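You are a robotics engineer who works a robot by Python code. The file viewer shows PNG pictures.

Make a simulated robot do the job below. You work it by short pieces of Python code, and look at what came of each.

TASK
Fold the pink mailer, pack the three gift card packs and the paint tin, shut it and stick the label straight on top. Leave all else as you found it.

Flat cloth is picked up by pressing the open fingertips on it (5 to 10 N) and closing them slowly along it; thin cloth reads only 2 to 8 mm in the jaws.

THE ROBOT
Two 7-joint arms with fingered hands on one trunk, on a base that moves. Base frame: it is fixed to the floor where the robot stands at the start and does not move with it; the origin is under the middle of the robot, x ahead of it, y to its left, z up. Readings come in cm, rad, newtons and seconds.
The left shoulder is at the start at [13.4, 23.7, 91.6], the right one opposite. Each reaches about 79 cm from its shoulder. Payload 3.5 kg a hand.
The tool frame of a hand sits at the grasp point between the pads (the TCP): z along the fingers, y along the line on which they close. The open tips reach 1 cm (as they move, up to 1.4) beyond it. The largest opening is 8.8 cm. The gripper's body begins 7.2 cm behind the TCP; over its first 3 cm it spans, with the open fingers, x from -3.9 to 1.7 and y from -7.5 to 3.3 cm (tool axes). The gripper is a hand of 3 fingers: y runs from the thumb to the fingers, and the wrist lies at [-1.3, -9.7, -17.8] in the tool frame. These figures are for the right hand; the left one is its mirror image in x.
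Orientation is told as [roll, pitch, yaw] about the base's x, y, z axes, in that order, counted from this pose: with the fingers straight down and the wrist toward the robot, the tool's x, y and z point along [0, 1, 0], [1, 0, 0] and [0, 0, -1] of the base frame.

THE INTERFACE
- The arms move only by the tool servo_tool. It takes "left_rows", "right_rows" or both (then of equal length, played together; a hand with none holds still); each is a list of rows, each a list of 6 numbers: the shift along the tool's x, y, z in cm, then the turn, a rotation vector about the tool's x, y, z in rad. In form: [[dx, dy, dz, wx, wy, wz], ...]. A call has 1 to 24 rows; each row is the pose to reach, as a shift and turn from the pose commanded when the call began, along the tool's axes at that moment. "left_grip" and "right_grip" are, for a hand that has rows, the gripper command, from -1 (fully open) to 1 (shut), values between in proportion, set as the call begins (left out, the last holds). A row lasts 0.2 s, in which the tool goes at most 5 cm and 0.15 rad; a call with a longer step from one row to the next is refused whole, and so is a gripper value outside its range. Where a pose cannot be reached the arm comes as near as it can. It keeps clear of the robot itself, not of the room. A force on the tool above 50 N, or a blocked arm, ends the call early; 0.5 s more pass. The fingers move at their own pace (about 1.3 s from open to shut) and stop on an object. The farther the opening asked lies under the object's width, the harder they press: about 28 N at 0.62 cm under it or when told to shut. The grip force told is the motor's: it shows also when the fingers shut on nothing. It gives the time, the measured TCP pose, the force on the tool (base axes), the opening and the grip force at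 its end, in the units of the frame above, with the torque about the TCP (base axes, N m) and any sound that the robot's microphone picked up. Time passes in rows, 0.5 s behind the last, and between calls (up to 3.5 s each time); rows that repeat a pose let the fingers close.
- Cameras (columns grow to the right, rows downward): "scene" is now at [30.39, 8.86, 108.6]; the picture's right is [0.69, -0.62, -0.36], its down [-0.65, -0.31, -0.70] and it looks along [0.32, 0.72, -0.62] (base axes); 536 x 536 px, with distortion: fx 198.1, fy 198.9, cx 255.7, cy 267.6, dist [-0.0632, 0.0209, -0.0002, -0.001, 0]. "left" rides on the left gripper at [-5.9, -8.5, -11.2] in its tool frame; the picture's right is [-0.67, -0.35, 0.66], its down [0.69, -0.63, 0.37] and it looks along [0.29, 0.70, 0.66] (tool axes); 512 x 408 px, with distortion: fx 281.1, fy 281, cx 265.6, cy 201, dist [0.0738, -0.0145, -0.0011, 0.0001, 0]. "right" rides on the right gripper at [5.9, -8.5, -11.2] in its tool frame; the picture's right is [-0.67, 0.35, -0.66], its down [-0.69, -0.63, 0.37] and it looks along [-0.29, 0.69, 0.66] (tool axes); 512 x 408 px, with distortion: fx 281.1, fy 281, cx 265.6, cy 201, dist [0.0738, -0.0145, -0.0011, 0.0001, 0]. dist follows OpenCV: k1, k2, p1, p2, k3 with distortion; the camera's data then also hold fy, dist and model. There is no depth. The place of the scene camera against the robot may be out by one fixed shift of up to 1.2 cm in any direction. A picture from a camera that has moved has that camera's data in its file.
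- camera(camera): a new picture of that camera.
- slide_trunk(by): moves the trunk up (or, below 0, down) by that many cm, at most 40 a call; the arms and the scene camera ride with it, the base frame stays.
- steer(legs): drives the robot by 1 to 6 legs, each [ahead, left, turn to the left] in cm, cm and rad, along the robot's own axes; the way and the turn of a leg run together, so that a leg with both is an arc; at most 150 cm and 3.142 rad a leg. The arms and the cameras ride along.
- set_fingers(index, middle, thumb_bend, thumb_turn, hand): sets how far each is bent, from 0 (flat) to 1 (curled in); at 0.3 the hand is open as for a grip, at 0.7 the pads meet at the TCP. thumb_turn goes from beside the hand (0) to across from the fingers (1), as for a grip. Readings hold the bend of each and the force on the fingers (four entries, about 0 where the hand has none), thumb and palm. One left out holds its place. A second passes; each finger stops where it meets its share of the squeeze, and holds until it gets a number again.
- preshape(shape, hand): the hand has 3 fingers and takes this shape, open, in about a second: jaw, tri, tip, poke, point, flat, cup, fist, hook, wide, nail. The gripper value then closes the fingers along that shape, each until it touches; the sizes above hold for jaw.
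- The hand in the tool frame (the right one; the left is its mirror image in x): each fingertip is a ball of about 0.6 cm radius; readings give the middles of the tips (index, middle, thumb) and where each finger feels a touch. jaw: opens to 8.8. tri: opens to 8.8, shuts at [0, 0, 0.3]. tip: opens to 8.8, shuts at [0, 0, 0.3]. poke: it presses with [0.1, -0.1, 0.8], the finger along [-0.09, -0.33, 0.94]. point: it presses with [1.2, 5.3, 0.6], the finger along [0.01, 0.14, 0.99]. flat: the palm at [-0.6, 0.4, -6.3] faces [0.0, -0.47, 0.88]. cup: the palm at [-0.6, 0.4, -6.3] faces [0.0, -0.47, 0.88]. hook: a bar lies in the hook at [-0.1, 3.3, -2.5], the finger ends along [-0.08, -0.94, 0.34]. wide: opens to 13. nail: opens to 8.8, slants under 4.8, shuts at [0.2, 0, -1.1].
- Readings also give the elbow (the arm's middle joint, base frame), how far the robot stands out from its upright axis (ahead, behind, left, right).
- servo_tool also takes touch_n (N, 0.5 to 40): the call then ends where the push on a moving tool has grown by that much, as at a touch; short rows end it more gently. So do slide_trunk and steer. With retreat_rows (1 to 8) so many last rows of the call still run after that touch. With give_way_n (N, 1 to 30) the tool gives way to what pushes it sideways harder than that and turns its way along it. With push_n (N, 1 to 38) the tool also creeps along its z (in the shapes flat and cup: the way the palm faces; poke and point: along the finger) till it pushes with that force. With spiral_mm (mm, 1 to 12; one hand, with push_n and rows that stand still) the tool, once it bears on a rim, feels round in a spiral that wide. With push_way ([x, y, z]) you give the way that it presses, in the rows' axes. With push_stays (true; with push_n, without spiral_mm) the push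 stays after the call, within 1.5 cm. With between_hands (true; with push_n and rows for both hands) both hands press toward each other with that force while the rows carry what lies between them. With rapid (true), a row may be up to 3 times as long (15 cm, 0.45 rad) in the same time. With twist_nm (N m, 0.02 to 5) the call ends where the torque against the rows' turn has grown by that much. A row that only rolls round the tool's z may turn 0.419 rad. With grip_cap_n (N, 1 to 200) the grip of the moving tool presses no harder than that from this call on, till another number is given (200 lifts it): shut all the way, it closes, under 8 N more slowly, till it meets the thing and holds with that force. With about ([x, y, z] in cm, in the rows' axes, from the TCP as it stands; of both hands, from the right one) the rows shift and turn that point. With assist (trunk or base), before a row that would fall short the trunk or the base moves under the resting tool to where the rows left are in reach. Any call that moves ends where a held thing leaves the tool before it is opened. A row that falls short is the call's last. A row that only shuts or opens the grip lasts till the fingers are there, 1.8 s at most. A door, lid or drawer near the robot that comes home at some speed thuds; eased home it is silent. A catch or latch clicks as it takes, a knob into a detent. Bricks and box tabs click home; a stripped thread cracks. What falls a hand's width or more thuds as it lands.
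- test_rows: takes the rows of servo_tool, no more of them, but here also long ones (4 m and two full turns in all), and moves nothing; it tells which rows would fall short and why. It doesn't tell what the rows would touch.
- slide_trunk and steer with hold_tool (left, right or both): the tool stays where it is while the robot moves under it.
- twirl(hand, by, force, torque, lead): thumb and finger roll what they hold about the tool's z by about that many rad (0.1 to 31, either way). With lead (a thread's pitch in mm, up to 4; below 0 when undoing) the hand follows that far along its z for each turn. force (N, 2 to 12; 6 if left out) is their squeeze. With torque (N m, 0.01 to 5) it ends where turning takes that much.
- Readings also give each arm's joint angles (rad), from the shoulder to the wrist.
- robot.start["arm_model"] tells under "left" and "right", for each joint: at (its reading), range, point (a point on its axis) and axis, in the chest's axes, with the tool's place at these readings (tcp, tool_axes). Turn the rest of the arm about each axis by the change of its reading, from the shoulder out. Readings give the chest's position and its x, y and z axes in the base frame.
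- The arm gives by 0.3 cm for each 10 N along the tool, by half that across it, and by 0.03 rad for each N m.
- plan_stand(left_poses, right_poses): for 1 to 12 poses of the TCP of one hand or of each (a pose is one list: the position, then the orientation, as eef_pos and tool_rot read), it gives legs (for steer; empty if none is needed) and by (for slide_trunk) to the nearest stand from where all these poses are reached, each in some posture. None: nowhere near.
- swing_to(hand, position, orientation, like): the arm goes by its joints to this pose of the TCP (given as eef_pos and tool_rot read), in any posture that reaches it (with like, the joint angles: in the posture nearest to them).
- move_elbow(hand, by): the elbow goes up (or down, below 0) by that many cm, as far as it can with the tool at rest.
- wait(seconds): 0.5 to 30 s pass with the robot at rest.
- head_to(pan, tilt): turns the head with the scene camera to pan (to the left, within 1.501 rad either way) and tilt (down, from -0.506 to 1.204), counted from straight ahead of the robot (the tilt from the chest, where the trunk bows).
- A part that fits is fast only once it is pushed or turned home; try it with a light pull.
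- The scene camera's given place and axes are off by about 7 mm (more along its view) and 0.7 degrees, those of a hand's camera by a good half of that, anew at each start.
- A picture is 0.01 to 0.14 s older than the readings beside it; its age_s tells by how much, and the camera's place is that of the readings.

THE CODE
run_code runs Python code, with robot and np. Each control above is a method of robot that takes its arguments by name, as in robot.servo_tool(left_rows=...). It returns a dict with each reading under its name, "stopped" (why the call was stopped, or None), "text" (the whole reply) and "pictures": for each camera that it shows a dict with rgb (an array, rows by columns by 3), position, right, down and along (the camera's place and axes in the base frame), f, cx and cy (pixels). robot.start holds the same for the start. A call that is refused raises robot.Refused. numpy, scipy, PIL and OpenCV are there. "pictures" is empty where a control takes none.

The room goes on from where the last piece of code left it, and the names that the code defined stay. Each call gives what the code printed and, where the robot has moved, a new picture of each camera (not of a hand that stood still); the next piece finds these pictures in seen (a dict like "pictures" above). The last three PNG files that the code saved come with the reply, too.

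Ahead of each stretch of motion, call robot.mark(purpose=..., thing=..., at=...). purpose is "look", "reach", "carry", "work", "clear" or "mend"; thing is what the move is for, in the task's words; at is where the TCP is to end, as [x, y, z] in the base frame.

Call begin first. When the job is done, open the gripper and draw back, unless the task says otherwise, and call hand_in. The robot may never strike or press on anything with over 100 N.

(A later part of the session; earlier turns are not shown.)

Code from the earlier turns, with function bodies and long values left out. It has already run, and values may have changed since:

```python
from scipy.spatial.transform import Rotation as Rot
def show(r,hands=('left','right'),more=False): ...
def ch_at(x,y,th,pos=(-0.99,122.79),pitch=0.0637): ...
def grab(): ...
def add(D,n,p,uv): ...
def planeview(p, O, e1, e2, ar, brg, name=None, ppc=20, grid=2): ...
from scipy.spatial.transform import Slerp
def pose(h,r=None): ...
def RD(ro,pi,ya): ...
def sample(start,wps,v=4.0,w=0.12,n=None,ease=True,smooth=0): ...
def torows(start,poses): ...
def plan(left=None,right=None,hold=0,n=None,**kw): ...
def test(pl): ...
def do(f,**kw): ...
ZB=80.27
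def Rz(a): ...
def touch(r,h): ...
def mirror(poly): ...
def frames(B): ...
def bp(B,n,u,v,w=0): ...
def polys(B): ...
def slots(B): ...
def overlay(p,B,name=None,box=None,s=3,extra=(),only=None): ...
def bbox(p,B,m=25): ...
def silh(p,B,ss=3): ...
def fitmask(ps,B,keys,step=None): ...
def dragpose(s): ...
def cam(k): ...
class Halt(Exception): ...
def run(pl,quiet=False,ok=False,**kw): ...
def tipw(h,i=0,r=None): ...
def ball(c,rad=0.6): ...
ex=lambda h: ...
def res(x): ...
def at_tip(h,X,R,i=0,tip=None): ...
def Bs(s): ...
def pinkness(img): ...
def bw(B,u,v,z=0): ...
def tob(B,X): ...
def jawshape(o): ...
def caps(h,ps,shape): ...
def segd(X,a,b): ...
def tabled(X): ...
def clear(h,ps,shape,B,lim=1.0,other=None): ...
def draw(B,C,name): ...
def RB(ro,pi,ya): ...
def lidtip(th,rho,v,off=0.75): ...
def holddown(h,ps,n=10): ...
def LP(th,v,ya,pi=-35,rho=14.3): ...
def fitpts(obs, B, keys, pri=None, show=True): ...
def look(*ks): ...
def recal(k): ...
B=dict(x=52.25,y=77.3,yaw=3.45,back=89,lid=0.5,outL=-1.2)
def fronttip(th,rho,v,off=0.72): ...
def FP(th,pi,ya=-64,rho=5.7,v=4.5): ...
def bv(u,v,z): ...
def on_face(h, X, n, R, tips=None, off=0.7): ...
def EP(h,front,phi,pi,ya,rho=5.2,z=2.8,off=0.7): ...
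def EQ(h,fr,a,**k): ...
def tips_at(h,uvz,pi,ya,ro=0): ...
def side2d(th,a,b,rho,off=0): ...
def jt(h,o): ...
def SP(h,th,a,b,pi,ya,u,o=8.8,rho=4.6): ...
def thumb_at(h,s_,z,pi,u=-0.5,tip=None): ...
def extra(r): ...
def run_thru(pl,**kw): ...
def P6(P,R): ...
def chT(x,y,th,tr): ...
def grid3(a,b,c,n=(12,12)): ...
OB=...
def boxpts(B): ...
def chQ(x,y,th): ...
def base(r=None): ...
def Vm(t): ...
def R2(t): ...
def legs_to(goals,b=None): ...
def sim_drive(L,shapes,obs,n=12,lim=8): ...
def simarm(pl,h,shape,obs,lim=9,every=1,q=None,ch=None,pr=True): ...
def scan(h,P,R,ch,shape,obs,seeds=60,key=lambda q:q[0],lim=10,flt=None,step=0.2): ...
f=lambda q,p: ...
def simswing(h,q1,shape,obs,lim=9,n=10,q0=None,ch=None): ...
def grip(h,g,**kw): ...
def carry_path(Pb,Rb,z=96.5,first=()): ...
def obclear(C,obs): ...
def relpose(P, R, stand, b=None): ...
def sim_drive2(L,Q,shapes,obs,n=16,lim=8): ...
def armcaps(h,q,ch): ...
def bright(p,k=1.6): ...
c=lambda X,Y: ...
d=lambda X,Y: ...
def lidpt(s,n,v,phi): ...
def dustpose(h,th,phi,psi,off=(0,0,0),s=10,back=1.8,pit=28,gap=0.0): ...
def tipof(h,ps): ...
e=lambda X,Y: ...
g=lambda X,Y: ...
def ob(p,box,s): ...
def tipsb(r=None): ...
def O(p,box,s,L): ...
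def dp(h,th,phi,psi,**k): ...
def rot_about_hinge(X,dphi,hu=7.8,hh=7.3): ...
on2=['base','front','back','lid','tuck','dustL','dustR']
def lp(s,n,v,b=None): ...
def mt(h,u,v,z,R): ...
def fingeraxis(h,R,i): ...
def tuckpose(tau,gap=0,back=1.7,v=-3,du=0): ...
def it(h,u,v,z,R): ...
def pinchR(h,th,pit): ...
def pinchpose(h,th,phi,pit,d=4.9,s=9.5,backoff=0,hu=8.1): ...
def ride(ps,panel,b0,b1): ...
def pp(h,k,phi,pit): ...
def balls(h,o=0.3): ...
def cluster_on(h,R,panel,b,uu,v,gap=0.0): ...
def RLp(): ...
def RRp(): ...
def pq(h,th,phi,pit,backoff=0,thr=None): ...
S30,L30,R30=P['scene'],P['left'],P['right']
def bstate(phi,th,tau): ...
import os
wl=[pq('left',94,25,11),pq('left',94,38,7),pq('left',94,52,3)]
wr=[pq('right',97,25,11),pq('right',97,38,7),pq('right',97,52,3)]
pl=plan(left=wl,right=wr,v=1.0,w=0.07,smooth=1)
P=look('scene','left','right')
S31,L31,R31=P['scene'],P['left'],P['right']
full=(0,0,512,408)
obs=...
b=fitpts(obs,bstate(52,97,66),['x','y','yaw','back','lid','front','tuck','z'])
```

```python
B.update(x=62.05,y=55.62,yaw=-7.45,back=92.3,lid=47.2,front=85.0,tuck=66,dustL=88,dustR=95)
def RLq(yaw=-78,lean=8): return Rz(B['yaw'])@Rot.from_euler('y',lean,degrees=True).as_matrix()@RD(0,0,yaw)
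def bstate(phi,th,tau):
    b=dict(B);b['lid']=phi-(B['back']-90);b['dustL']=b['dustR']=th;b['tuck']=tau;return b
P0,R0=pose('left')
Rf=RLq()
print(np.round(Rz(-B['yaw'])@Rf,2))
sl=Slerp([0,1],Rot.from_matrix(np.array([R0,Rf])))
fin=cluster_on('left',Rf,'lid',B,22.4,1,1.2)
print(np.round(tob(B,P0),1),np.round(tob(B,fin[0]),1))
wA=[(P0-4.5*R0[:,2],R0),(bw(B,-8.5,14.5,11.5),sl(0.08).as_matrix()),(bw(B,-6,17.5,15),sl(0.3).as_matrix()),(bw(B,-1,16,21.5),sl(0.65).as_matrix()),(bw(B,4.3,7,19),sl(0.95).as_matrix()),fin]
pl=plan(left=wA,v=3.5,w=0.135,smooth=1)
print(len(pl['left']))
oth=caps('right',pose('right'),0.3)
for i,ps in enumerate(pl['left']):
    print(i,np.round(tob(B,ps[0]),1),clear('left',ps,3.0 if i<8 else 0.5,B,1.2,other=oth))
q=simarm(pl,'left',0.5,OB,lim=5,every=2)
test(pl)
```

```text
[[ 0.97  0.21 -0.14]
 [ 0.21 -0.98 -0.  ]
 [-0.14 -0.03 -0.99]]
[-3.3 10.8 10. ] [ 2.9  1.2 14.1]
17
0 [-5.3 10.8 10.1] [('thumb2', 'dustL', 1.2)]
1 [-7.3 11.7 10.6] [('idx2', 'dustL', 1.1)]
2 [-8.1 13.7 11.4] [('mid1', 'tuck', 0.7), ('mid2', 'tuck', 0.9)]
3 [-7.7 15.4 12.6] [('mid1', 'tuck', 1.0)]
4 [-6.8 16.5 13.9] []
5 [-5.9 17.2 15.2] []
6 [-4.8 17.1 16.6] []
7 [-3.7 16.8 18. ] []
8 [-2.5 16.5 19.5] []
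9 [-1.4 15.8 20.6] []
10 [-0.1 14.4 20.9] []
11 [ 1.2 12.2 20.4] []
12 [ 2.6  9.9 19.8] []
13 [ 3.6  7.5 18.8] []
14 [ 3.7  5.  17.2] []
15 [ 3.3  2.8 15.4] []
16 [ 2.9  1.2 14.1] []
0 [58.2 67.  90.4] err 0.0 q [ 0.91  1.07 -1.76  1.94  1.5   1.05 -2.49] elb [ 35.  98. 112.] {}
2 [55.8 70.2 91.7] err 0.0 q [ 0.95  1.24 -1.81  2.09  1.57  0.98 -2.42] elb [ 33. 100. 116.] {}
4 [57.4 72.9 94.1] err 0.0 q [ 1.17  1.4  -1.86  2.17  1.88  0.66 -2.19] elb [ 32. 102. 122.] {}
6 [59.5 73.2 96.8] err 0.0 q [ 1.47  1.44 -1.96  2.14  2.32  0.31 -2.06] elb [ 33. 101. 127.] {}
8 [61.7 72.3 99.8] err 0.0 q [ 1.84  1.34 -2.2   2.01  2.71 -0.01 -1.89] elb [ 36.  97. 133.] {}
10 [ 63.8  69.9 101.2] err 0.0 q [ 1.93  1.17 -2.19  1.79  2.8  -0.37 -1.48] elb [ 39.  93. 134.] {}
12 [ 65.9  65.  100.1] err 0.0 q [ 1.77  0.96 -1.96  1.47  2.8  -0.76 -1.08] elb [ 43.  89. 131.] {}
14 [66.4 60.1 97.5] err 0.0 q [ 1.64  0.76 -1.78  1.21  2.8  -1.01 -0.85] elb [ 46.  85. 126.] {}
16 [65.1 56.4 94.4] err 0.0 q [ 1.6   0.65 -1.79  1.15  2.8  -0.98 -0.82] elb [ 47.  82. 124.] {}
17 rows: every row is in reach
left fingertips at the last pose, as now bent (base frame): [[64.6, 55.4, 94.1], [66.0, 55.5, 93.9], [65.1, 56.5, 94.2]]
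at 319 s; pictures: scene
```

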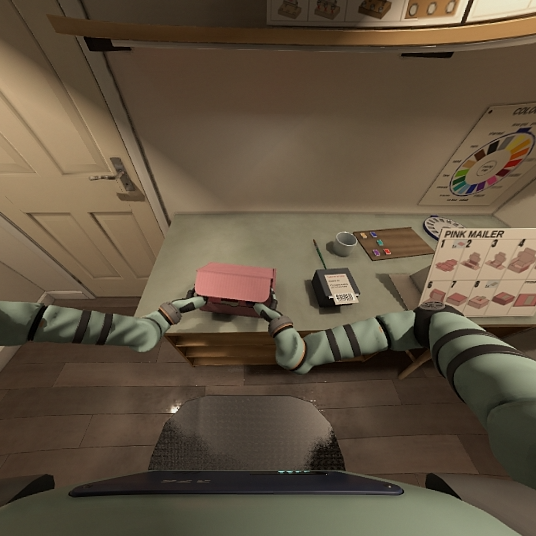

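```python
wA=[(P0-4.8*R0[:,2],R0),(bw(B,-8.5,15.3,10.8),sl(0.08).as_matrix()),(bw(B,-6,17.5,15),sl(0.3).as_matrix()),(bw(B,-1,16,21),sl(0.65).as_matrix())]
pl=plan(left=wA,v=3.5,w=0.135,smooth=1)
for i,ps in enumerate(pl['left']):
    c=clear('left',ps,3.0,B,1.0,other=oth)
    if c: print(i,c)
robot.mark(purpose='clear',thing='left dust flap',at=[float(x) for x in wA[-1][0]])
r=grip('left',0.22)
r=run_thru(pl)
P=look('scene','left','right')
S32,L32,R32=P['scene'],P['left'],P['right']
overlay(L32,B,'l.png',s=2,only=on2)
overlay(R32,B,'r.png',s=2,only=on2)
overlay(S32,B,'s.png',box=(170,210,320,340),s=6,only=on2)
```

```text
t 320.5 stopped None
left pos [60.18, 66.69, 90.23] rot [1.52, -0.001, -1.625] F [-0.6, -0.5, 0.0] open 3.43 gf 0.0 ff [0.1, 0.1, 0.0, 0.0, 0.0, 0.0]
   q [0.942, 1.047, -1.752, 1.89, 1.517, 1.026, -2.456] elbow [36.05, 96.99, 112.08] tips [[-0.51, 2.37, 0.43], [0.89, 2.3, 0.36], [-0.04, -2.36, 0.18]] T [0.0, 0.0, 0.0]
  | left joints allow a turn about the tool's z of: [0.349, -5.061]
t 323.2 stopped None
left pos [63.39, 71.55, 101.08] rot [0.443, -0.01, -1.535] F [0.0, -0.1, -0.6] open 3.4 gf 0.0 ff [0.1, 0.0, 0.0, 0.1, 0.0, 0.0]
   q [1.934, 1.262, -2.199, 1.874, 2.733, -0.295, -1.56] elbow [37.36, 95.24, 134.02] tips [[-0.51, 2.37, 0.43], [0.89, 2.3, 0.36], [-0.04, -2.36, 0.18]] T [0.02, -0.01, 0.02]
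  | left joints allow a turn about the tool's z of: [4.363, -1.396]
at 323 s; pictures: scene, left, l.png, r.png, s.png
```

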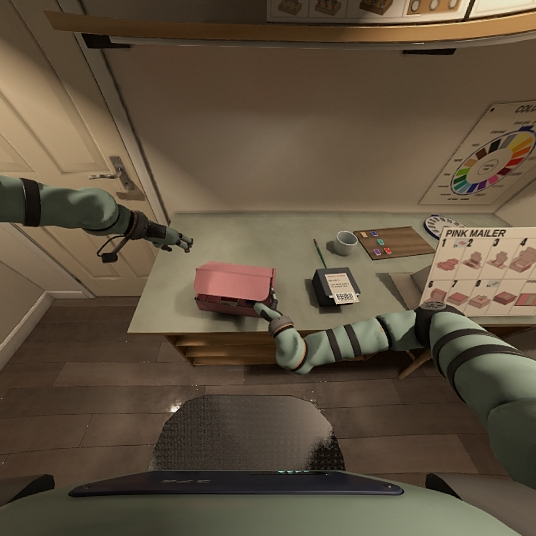

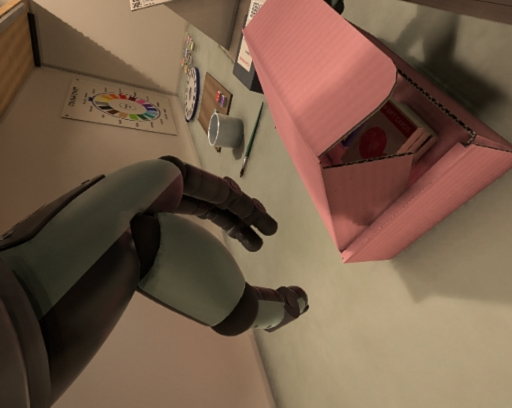

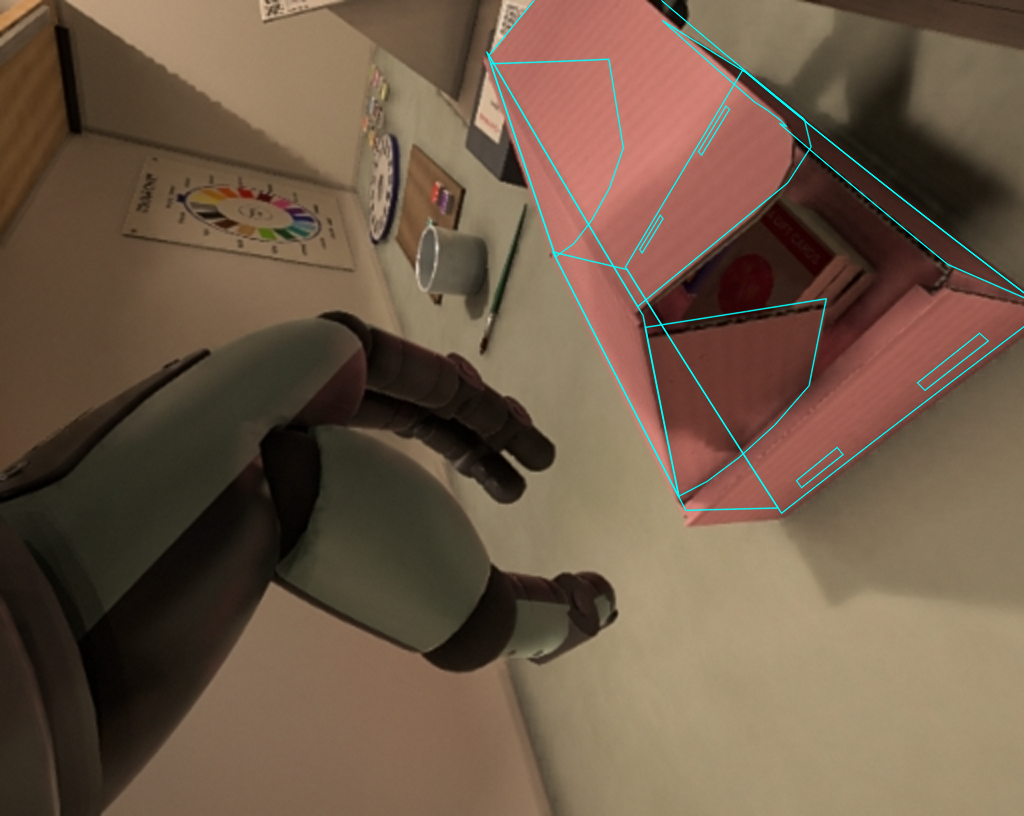

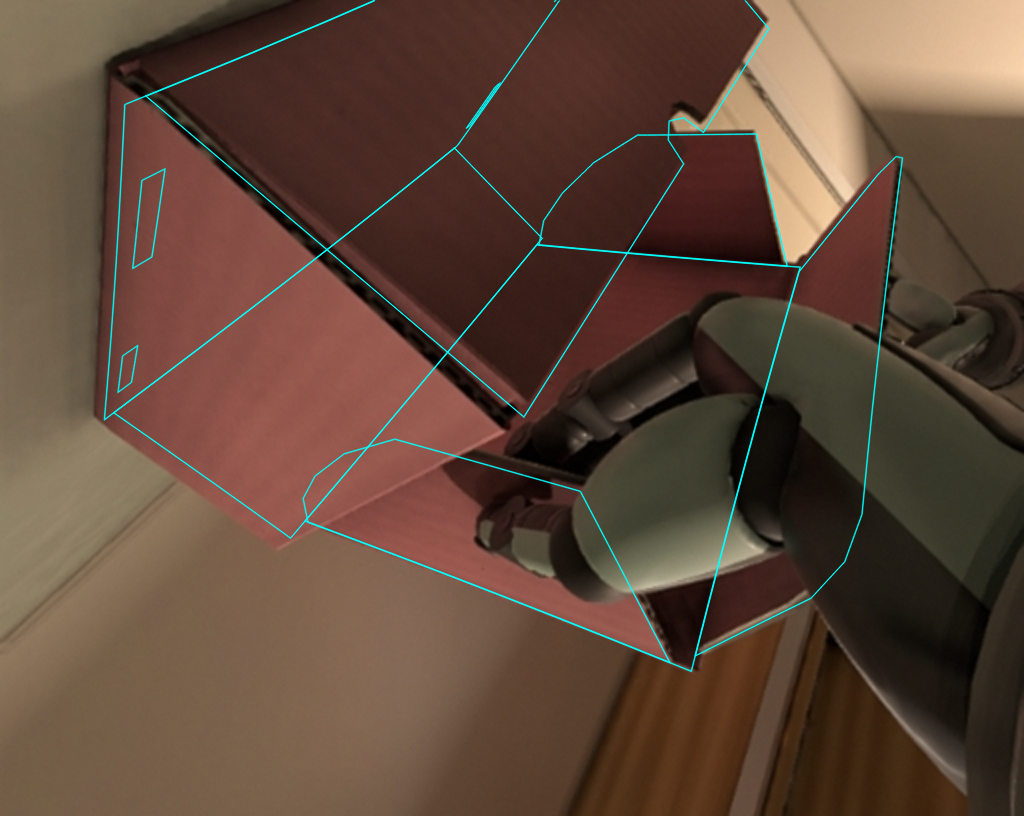

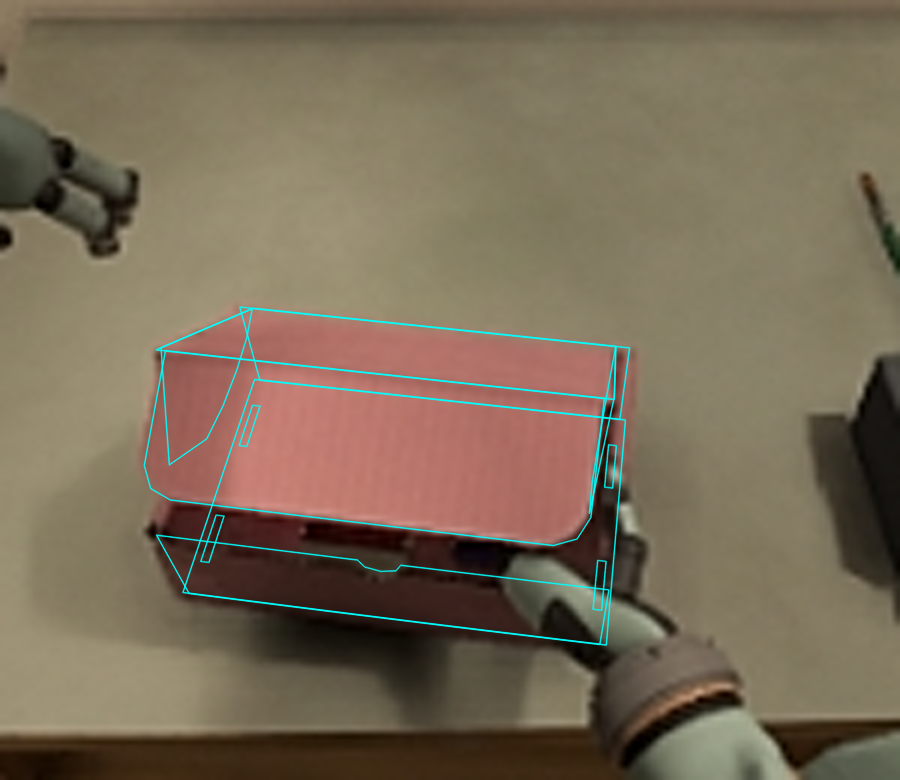

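```python
P0,R0=pose('left')
sl=Slerp([0,1],Rot.from_matrix(np.array([R0,Rf])))
fin=cluster_on('left',Rf,'lid',B,22.4,1,1.5)
fin2=cluster_on('left',Rf,'lid',B,22.4,1,-0.1)
wA=[(bw(B,4.0,7,19),sl(0.8).as_matrix()),fin]
pl=plan(left=wA,v=3.5,w=0.135,smooth=1)
pl['left']+=[((fin[0]+fin2[0])/2,Rf),fin2]
for i,ps in enumerate(pl['left']):
    print(i,np.round(tob(B,ps[0]),1),clear('left',ps,3.0 if i<3 else 0.5,B,1.0,other=oth))
robot.mark(purpose='reach',thing='top of the mailer lid',at=[float(x) for x in fin2[0]])
r=run_thru(pl,left_grip=0.93)
show(r,more=True)
tipsb()
P=look('scene','left','right')
S33,L33,R33=P['scene'],P['left'],P['right']
overlay(L33,B,'l.png',s=2,only=on2)
overlay(R33,B,'r.png',s=2,only=on2)
```

```text
0 [ 0.1 14.5 20.5] []
1 [ 1.2 12.3 20.1] []
2 [ 2.5  9.9 19.6] []
3 [ 3.4  7.5 18.8] []
4 [ 3.6  5.  17.3] []
5 [ 3.3  2.8 15.6] []
6 [ 3.1  1.2 14.3] []
7 [ 2.6  1.2 13.7] [('idx2', 'lid', 0.8), ('thumb2', 'lid', 0.8)]
8 [ 2.1  1.2 13.1] [('idx2', 'lid', -0.0), ('mid2', 'lid', 0.7), ('thumb2', 'lid', 0.0)]
t 325.4 stopped None
left pos [64.06, 56.61, 93.79] rot [-0.138, 0.026, -1.494] F [2.5, -0.1, 4.7] open 0.43 gf 0.1 ff [4.4, 0.0, 0.0, 0.1, 0.4, 0.1]
   q [1.48, 0.693, -1.6, 1.237, 2.557, -1.005, -0.675] elbow [46.27, 84.08, 121.51] tips [[-0.52, 0.64, 0.19], [0.92, 0.64, 0.3], [-0.04, -0.78, 0.19]] T [-0.03, -0.01, -0.02]
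  | left joints allow a turn about the tool's z of: [0.698, -0.873]
t 325.4 stopped None
left pos [64.06, 56.61, 93.79] rot [-0.138, 0.026, -1.494] F [2.5, -0.1, 4.7] open 0.43 gf 0.1 ff [4.4, 0.0, 0.0, 0.1, 0.4, 0.1]
   q [1.48, 0.693, -1.6, 1.237, 2.557, -1.005, -0.675] elbow [46.27, 84.08, 121.51] tips [[-0.52, 0.64, 0.19], [0.92, 0.64, 0.3], [-0.04, -0.78, 0.19]] T [-0.03, -0.01, -0.02]
right pos [57.65, 45.96, 90.32] rot [-1.524, -0.001, 1.319] F [-1.1, -1.3, -0.6] open 0.0 gf 10.6 ff [6.4, 1.5, 0.1, 0.0, 8.9, 0.0]
   q [0.911, 0.635, -1.703, 1.906, -0.438, -1.532, 0.871] elbow [38.53, 14.91, 105.5] tips [[0.45, 0.45, 0.27], [-0.85, 0.67, 0.37], [-0.01, -0.59, 0.15]] T [0.04, -0.04, 0.02]
  | left joints allow a turn about the tool's z of: [0.698, -0.873]
left index [ 1.47  0.51 13.39] touch [[1.15, 0.32, 12.65], None, [1.29, 2.24, 12.61]]
right index [-2.81 -9.73  9.59] touch [[-2.71, -10.03, 9.42], [-2.59, -10.12, 10.91], [-2.98, -10.44, 10.01]]
at 325 s; pictures: scene, left, l.png, r.png
```

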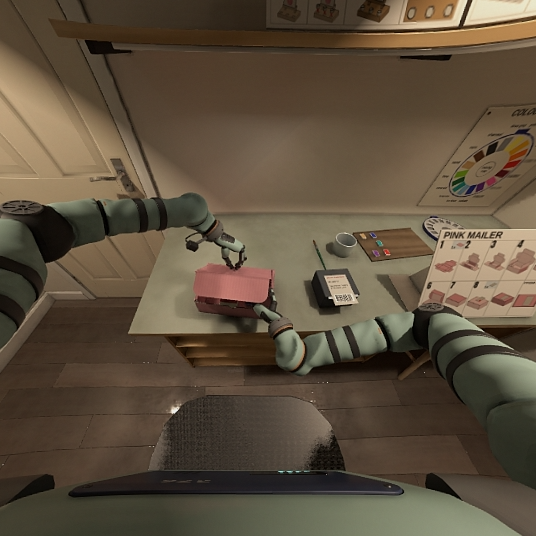

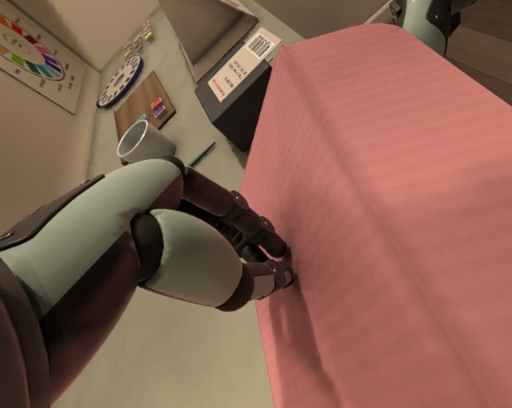

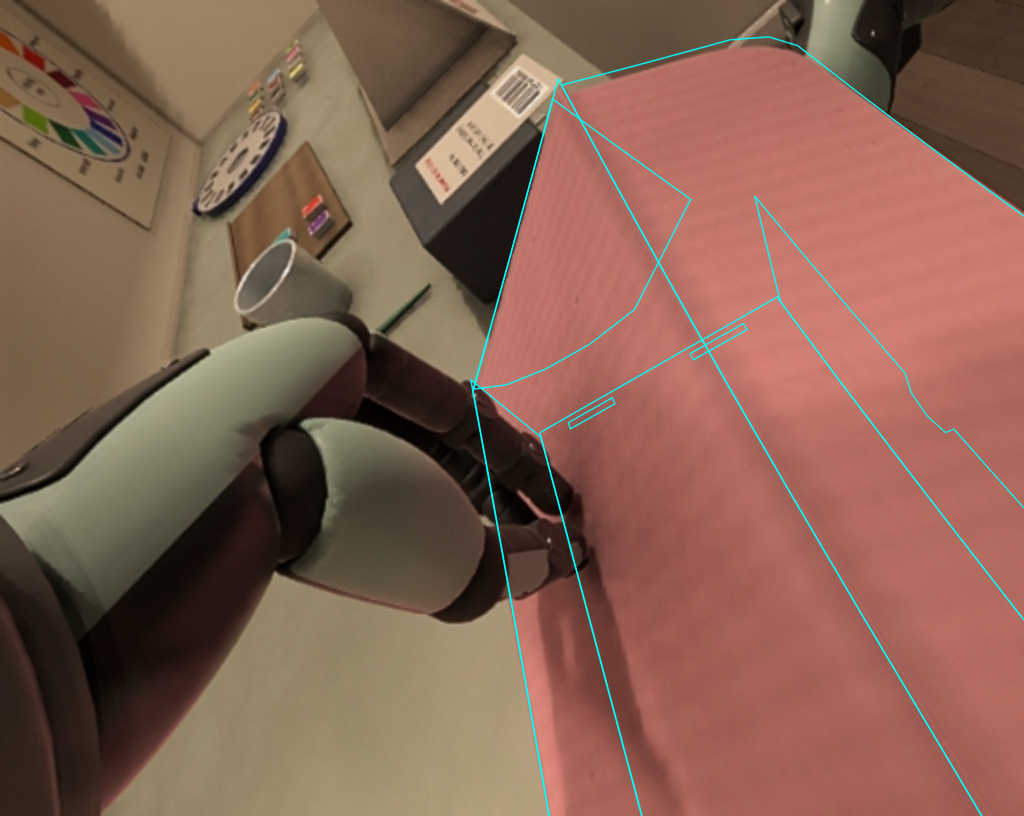

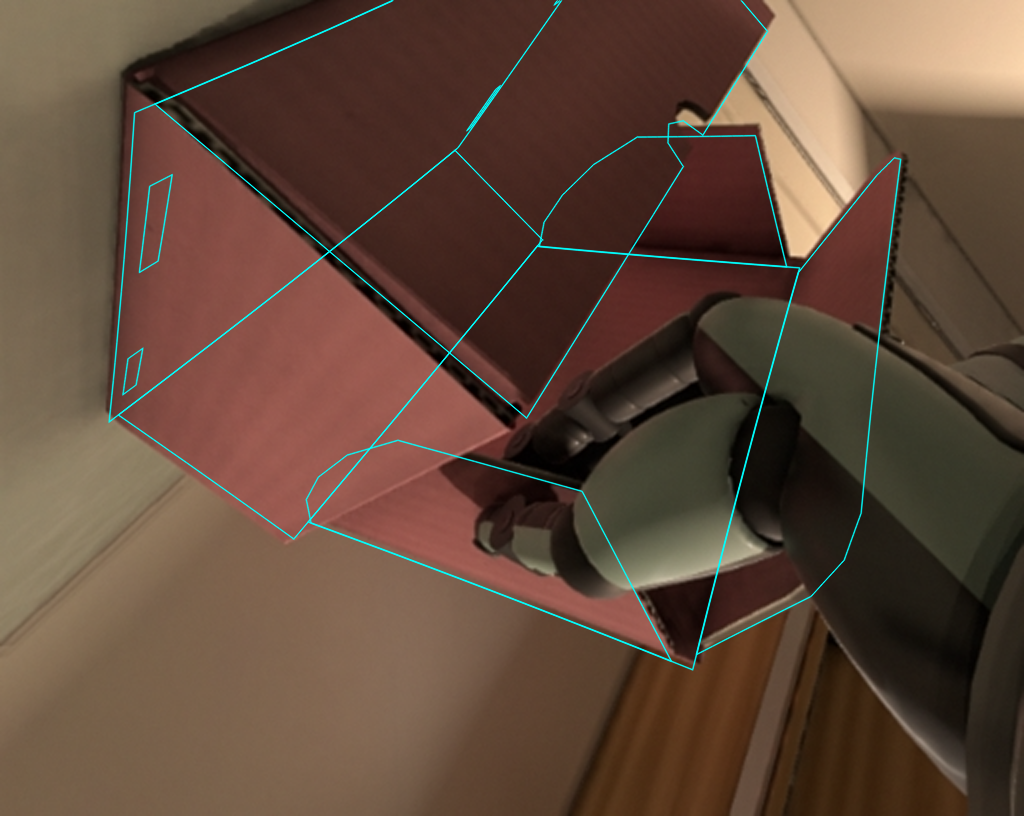

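```python
B.update(lid=48.0,x=61.9)
P0,R0=pose('right')
Rr=RRp()
sl=Slerp([0,1],Rot.from_matrix(np.array([R0,Rr])))
fin=cluster_on('right',Rr,'tuck',B,33.3,0,1.5)
print(np.round(tob(B,P0),1),np.round(tob(B,fin[0]),1))
wA=[(P0-4.8*R0[:,2],R0),(bw(B,-12.3,-10,10.8),sl(0.1).as_matrix()),(bw(B,-13.8,-7.5,14.5),sl(0.45).as_matrix())]
wB=[(bw(B,-12,-3,18),sl(0.85).as_matrix()),fin]
pl=plan(right=wA+wB,v=3.0,w=0.12,smooth=1)
oth=caps('left',pose('left'),0.4)
for i,ps in enumerate(pl['right']):
    print(i,np.round(tob(B,ps[0]),1),clear('right',ps,3.4,B,1.2,other=oth))
q=simarm(pl,'right',0.5,OB,lim=5,every=2)
test(pl)
for ph,ta in ((50,66),(52,78),(55,92),(58,106),(63,106),(69,106)):
    b=bstate(ph,88,ta);pr=cluster_on('right',Rr,'tuck',b,33.3,0);plf=cluster_on('left',Rf,'lid',b,22.4,1)
    print(ph,ta,'R',np.round(tob(B,pr[0]),1),'L',np.round(tob(B,plf[0]),1),'tip',np.round(tob(B,bp(b,'tuck',36.6,0)),1),[c for c in clear('right',pr,0.4,b,1.0,other=caps('left',plf,0.4)) if c[1]!='tuck'])
```

```text
[ -3.  -10.1  10. ] [-8.6 -0.2 17.5]
0 [-4.7 -9.9 10.1] []
1 [-7.1 -9.7 10.3] []
2 [-9.8 -9.8 10.6] []
3 [-11.9  -9.6  11.3] []
4 [-13.   -8.8  12.6] []
5 [-13.4  -7.6  14.1] []
6 [-13.2  -6.2  15.5] []
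7 [-12.6  -4.5  16.8] []
8 [-11.5  -2.8  17.6] []
9 [-10.   -1.3  17.7] []
10 [-8.6 -0.2 17.5] []
0 [56.  46.4 90.4] err 0.0 q [ 0.89  0.62 -1.7   1.93 -0.43 -1.57  0.85] elb [ 38.  15. 105.] {}
2 [50.9 47.2 90.8] err 0.0 q [ 0.81  0.6  -1.72  2.05 -0.42 -1.68  0.79] elb [ 36.  15. 103.] {}
4 [47.9 48.6 92.8] err 0.0 q [ 0.79  0.6  -1.65  2.24 -0.23 -1.71  0.69] elb [ 36.  15. 102.] {}
6 [48.  51.2 95.7] err 0.0 q [ 0.84  0.57 -1.47  2.34  0.15 -1.71  0.61] elb [ 38.  17. 103.] {}
8 [50.1 54.3 97.9] err 0.0 q [ 0.95  0.52 -1.28  2.29  0.53 -1.64  0.57] elb [ 40.  19. 106.] {}
10 [53.3 56.5 97.8] err 0.0 q [ 1.03  0.5  -1.22  2.14  0.67 -1.48  0.5 ] elb [ 42.  20. 108.] {}
11 rows: every row is in reach
right fingertips at the last pose, as now bent (base frame): [[53.3, 57.0, 97.2], [54.3, 57.0, 98.1], [53.4, 55.9, 97.6]]
50 66 R [-7.9 -0.2 16.2] L [ 2.1  1.2 13.2] tip [-10.2   0.   13.9] []
52 78 R [-7.9 -0.2 14.9] L [ 1.9  1.2 13. ] tip [-9.6  0.  12.1] []
55 92 R [-7.8 -0.2 13.5] L [ 1.6  1.2 12.7] tip [-8.6  0.  10.1] []
58 106 R [-7.6 -0.2 12.2] L [ 1.3  1.2 12.3] tip [-7.2  0.   8.6] []
63 106 R [-8.  -0.2 10.9] L [ 0.9  1.2 11.8] tip [-7.2  0.   7.4] []
69 106 R [-8.4 -0.2  9.3] L [ 0.5  1.2 11. ] tip [-7.2  0.   5.8] []
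at 325 s; pictures: scene
```

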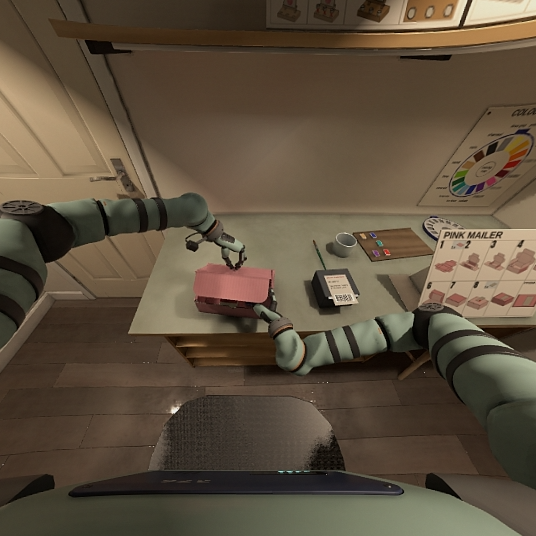

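```python
pl=plan(right=wA,v=3.0,w=0.12,smooth=1)
robot.mark(purpose='clear',thing='right dust flap',at=[float(x) for x in wA[-1][0]])
r=grip('right',0.22)
r=run_thru(pl)
show(r,more=True)
tipsb()
P=look('scene','left','right')
S34,L34,R34=P['scene'],P['left'],P['right']
overlay(L34,B,'l.png',s=2,only=on2)
overlay(R34,B,'r.png',s=2,only=on2)
overlay(S34,B,'s.png',box=(170,210,320,340),s=6,only=on2)
```

```text
t 326.9 stopped None
right pos [57.67, 46.02, 90.41] rot [-1.524, 0.001, 1.319] F [-0.2, 0.4, 0.4] open 3.45 gf 0.0 ff [0.1, 0.1, 0.0, 0.1, 0.0, 0.0]
   q [0.913, 0.635, -1.702, 1.908, -0.435, -1.532, 0.869] elbow [38.62, 15.22, 105.63] tips [[0.5, 2.28, 0.35], [-0.81, 2.3, 0.29], [-0.08, -2.39, 0.21]] T [0.0, -0.03, 0.02]
  | right joints allow a turn about the tool's z of: [1.92, -3.142]
t 328.8 stopped None
right pos [47.02, 49.77, 94.78] rot [-1.189, 0.008, 1.374] F [0.2, -0.1, -0.4] open 3.45 gf 0.0 ff [0.1, 0.0, 0.1, 0.1, 0.0, 0.1]
   q [0.789, 0.595, -1.545, 2.358, -0.023, -1.73, 0.618] elbow [36.33, 15.41, 102.09] tips [[0.5, 2.28, 0.35], [-0.81, 2.3, 0.29], [-0.08, -2.39, 0.21]] T [0.0, -0.01, 0.02]
  | right joints allow a turn about the tool's z of: [2.094, -2.967]
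t 328.8 stopped None
left pos [63.98, 56.55, 93.53] rot [-0.136, 0.024, -1.496] F [0.4, -1.1, 0.0] open 0.37 gf 0.1 ff [1.0, 0.0, 0.1, 0.1, 0.1, 0.0]
   q [1.485, 0.696, -1.604, 1.244, 2.555, -1.004, -0.674] elbow [46.73, 84.0, 121.07] tips [[-0.47, 0.74, 0.35], [0.92, 0.64, 0.3], [-0.04, -0.78, 0.19]] T [-0.03, 0.01, 0.01]
right pos [47.02, 49.77, 94.78] rot [-1.189, 0.008, 1.374] F [0.2, -0.1, -0.4] open 3.45 gf 0.0 ff [0.1, 0.0, 0.1, 0.1, 0.0, 0.1]
   q [0.789, 0.595, -1.545, 2.358, -0.023, -1.73, 0.618] elbow [36.33, 15.41, 102.09] tips [[0.5, 2.28, 0.35], [-0.81, 2.3, 0.29], [-0.08, -2.39, 0.21]] T [0.0, -0.01, 0.02]
  | right joints allow a turn about the tool's z of: [2.094, -2.967]
left index [ 1.59  0.37 12.96] touch [[1.16, 0.31, 12.39], None, None]
right index [-13.71  -5.47  13.9 ] touch []
at 329 s; pictures: scene, right, l.png, r.png, s.png
```

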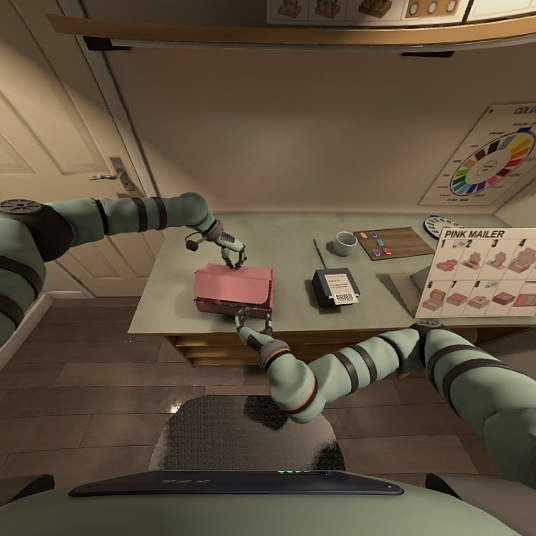

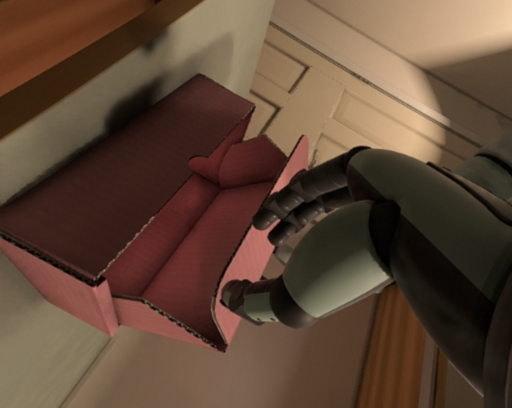

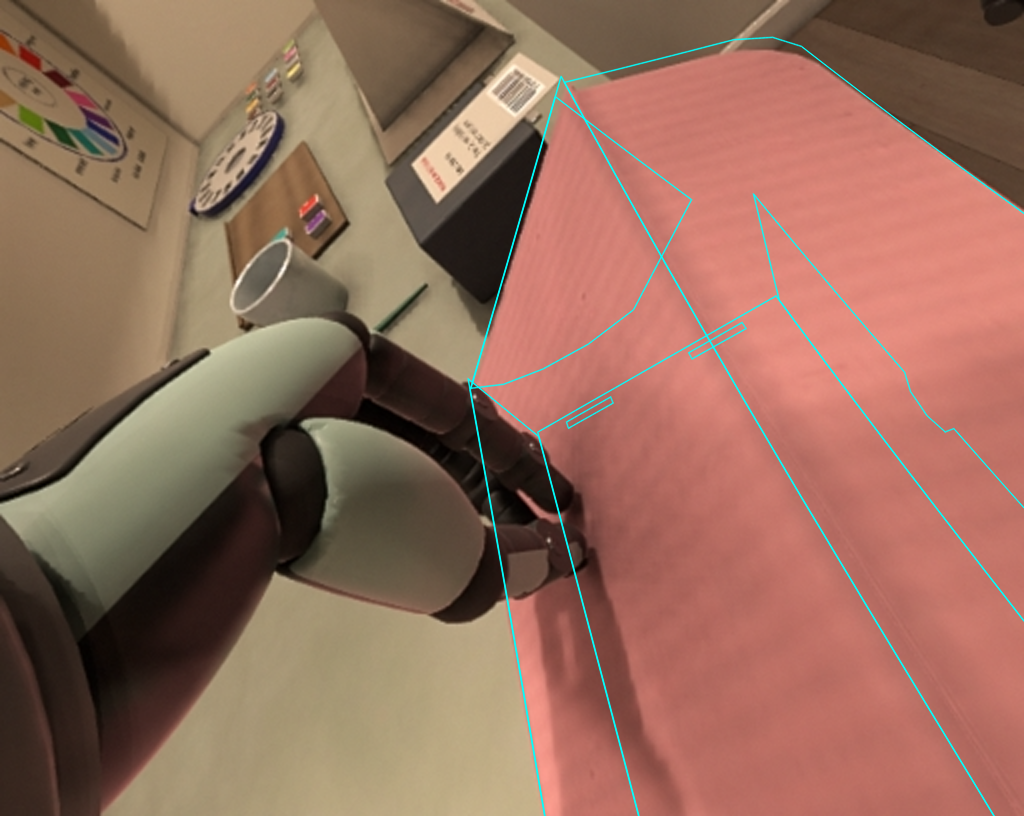

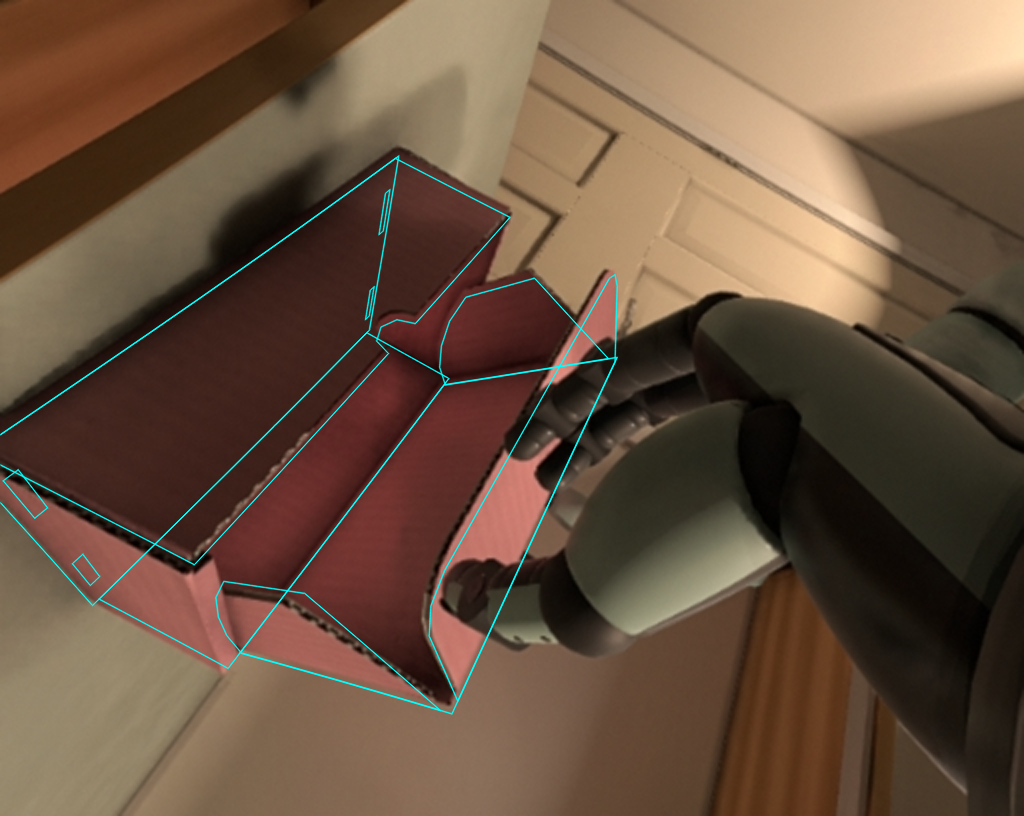

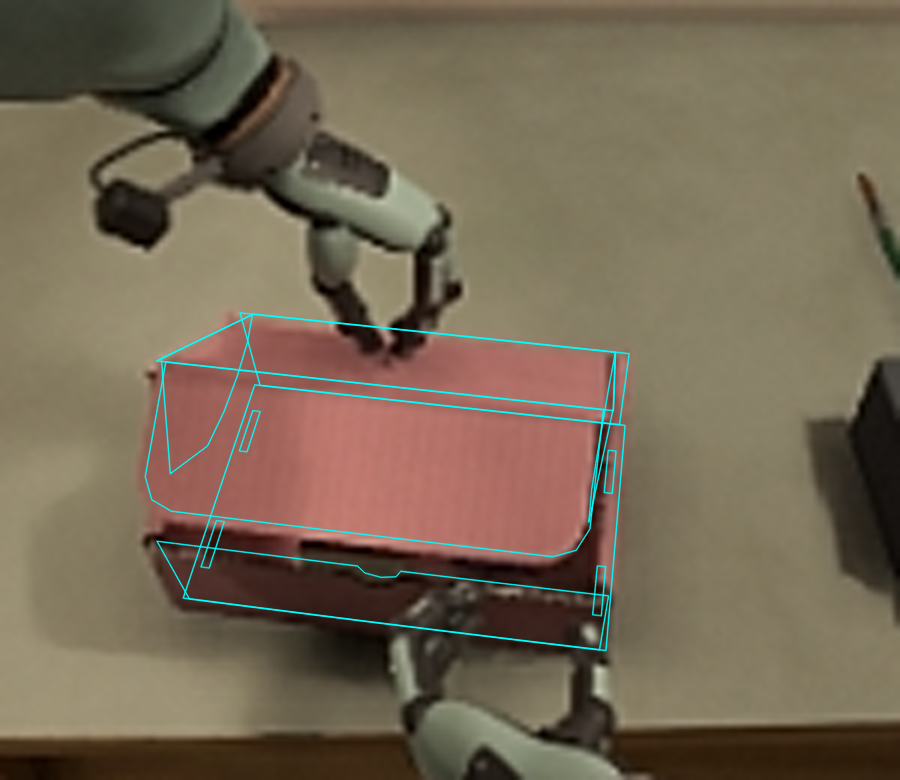

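```python
obs=O(R34,full,2,[(196,563,'front',(-14.95,-11.5)),(508,215,'front',(-14.95,11.5)),(398,152,'base',(-7.65,11.85)),(381,321,'front',(-13.9,0)),(450,703,'lid',(29.8,-10.7)),(607,271,'tuck',(36.3,9.5)),(425,612,'tuck',(36.3,-9.5)),(444,376,'lid',(14.9,10.7)),(531,271,'dustL',(26.9,17.05)),(288,600,'dustR',(26.9,-17.05))])
obs+=O(L34,full,2,[(568,90,'lid',(29.8,-10.7))])
sb=(170,210,320,340)
obs+=O(S34,sb,6,[(150,541,'front',(-14.95,11.5)),(607,600,'front',(-14.95,-11.5)),(181,603,'base',(-7.65,11.85)),(152,374,'lid',(29.8,10.7))])
b=fitpts(obs,B,['x','y','yaw','back','lid','front','tuck','z','dustL','dustR'],pri={'z':0.1})
overlay(R34,b,'r.png',s=2,only=on2)
overlay(S34,b,'s.png',box=sb,s=6,only=on2)
print('tip',np.round(tob(b,bp(b,'tuck',36.6,0)),2),'front top',np.round(tob(b,bp(b,'front',-14.95,5)),2))
print('left now',np.round(tob(b,pose('left')[0]),2),np.round(tob(b,cluster_on('left',Rf,'lid',b,22.4,1)[0]),2))
```

```text
{'x': 61.9, 'y': 55.84, 'yaw': -6.62, 'back': 91.28, 'lid': 50.25, 'outL': 90, 'front': 85.1, 'efL': 90, 'ebL': 90, 'strL': 90, 'inL': 90, 'efR': 90, 'ebR': 90, 'outR': 90, 'strR': 90, 'inR': 90, 'dustL': 87.05, 'dustR': 90.25, 'tuck': 64.97, 'z': 80.21} 
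 resid [-0.2 -0.3  0.7 -0.7  0.3 -0.3 -0.1  1.1 -1.3  0.6  1.1 -1.2 -0.1 -7.1  0.3  1.7  0.1  0.1 -0.2 -0.2 -0.9 -0.8  0.9  0.8 -0.2 -1.7 -0.2 -0.5  0.1 -1.3]
tip [-10.29  -0.    13.51] front top [-8.27  5.    7.27]
left now [ 1.98  0.95 13.32] [ 2.05  1.19 13.01]
at 329 s; pictures: r.png, s.png
```

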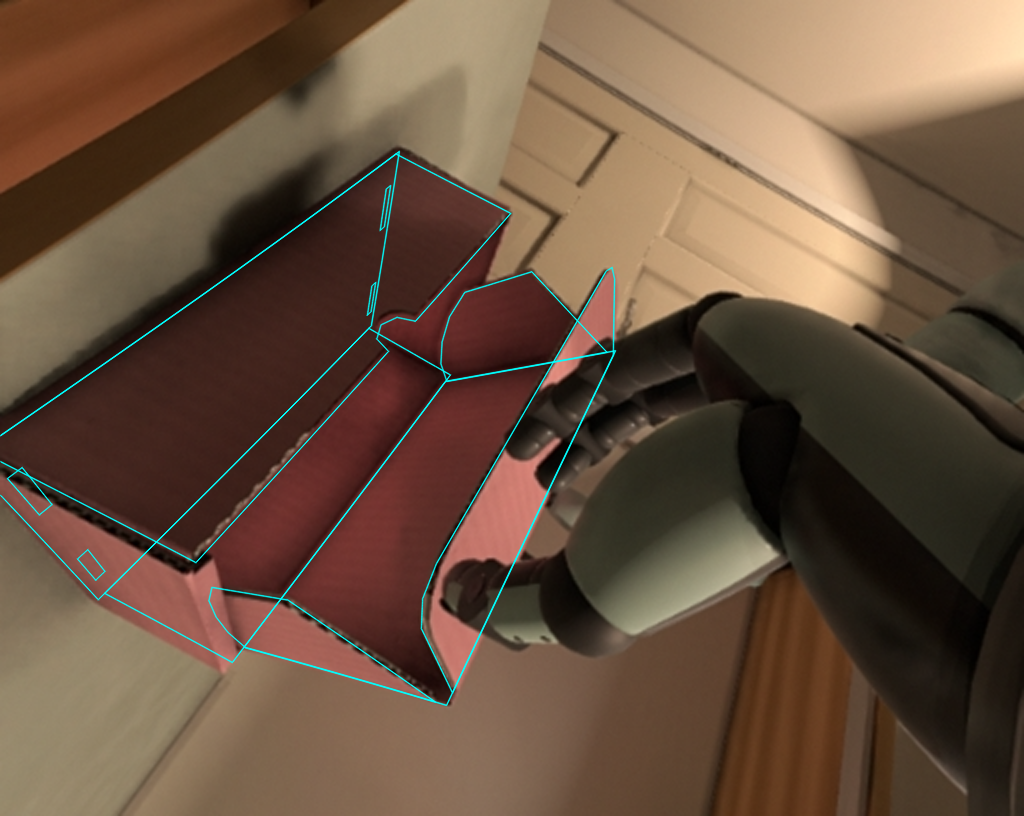

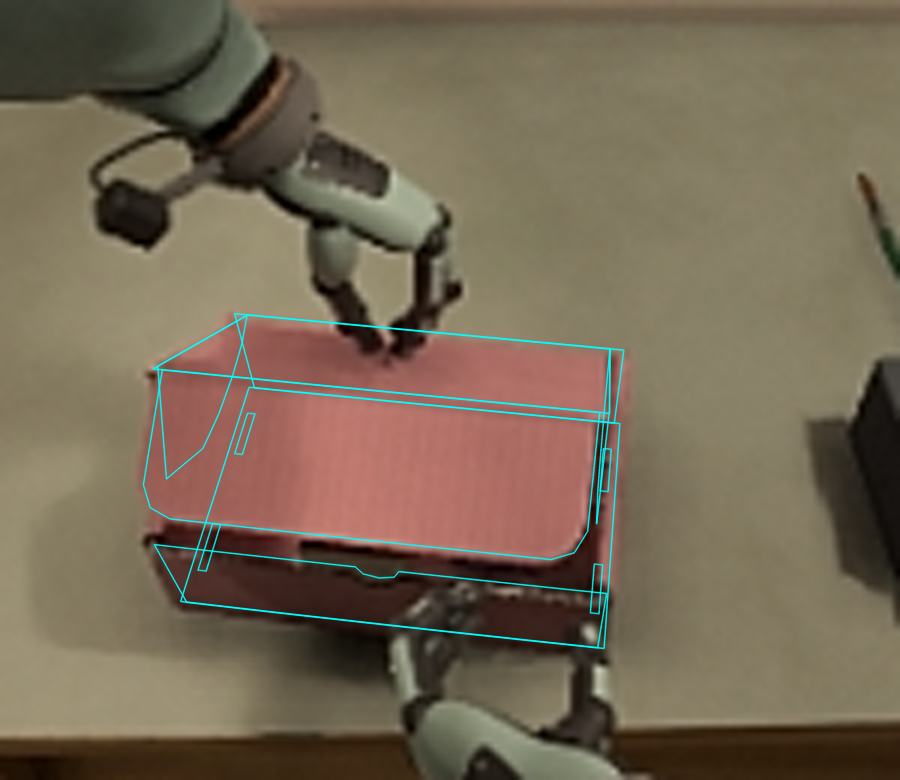

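```python
B.update({k:b[k] for k in b})
Rr=RRp()
Lp0,LR0=pose('left')
Lref=cluster_on('left',LR0,'lid',B,22.4,1)[0]
def Lat(b): return (Lp0+cluster_on('left',LR0,'lid',b,22.4,1)[0]-Lref,LR0)
def Rat(b,gap=0): return cluster_on('right',Rr,'tuck',b,34.0,0,gap)
P0,R0=pose('right')
sl=Slerp([0,1],Rot.from_matrix(np.array([R0,Rr])))
app=sample((P0,R0),[(bw(B,-12,-3,17.2),sl(0.8).as_matrix()),Rat(B,1.0)],v=2.6,w=0.11,smooth=1)
sts=[(51.7,66),(52.3,74),(53.2,82),(54.4,90),(55.8,97),(57,103),(58,107)]
pl={'right':app+[Rat(bstate(ph,88,ta)) for ph,ta in sts],'left':[(Lp0,LR0)]*len(app)+[Lat(bstate(ph,88,ta)) for ph,ta in sts]}
for i,ps in enumerate(app): print(i,np.round(tob(B,ps[0]),1),clear('right',ps,3.4 if i<2 else 1,B,1.0))
print([np.round(tob(B,p[0]),1).tolist() for p in pl['right'][len(app):]])
robot.mark(purpose='work',thing='tuck flap of the mailer',at=[float(x) for x in pl['right'][-1][0]])
r=run_thru(pl,right_grip=0.93)
tipsb()
P=look('scene','left','right')
S35,L35,R35=P['scene'],P['left'],P['right']
b=bstate(58,88,105)
overlay(R35,b,'r.png',s=2,only=on2)
overlay(S35,b,'s.png',box=sb,s=6,only=on2)
```

```text
0 [-13.7  -6.8  15.1] []
1 [-13.1  -5.6  15.8] []
2 [-12.4  -4.1  16.5] []
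3 [-11.4  -2.6  16.9] []
4 [-10.2  -1.2  16.7] []
5 [-9.1 -0.2 16.5] []
[[-8.7, -0.2, 15.5], [-8.5, -0.2, 14.7], [-8.2, -0.2, 13.8], [-8.1, -0.2, 13.1], [-7.9, -0.2, 12.5], [-7.7, -0.2, 11.9], [-7.6, -0.2, 11.5]]
t 331.9 stopped None
right pos [54.58, 56.52, 91.58] rot [-0.786, 0.001, 1.458] F [-1.8, 0.0, 2.4] open 0.39 gf 0.0 ff [0.0, 2.2, 0.0, 0.1, 0.1, 0.0]
   q [0.974, 0.504, -1.323, 2.018, 0.471, -1.271, 0.469] elbow [40.87, 19.69, 105.97] tips [[0.44, 0.72, 0.33], [-0.9, 0.86, 0.31], [0.0, -0.83, 0.22]] T [0.03, -0.04, 0.02]
left pos [63.5, 56.81, 92.75] rot [-0.136, 0.024, -1.496] F [0.5, -0.1, 0.8] open 0.44 gf 0.1 ff [0.7, 0.1, 0.0, 0.0, 0.7, 0.0]
   q [1.44, 0.702, -1.548, 1.262, 2.487, -1.016, -0.639] elbow [46.27, 84.64, 120.15] tips [[-0.44, 0.7, 0.41], [0.92, 0.64, 0.3], [-0.04, -0.78, 0.19]] T [-0.02, 0.04, 0.02]
  | left joints allow a turn about the tool's z of: [0.873, -0.698] | right joints allow a turn about the tool's z of: [1.571, -2.967]
left index [ 1.13  0.38 12.18] touch [[0.65, 0.16, 11.66], None, [0.98, 2.19, 11.61]]
right index [-7.43  0.55 10.82] touch [None, [-5.76, 0.57, 11.52], None]
at 332 s; pictures: scene, right, left, r.png, s.png
```

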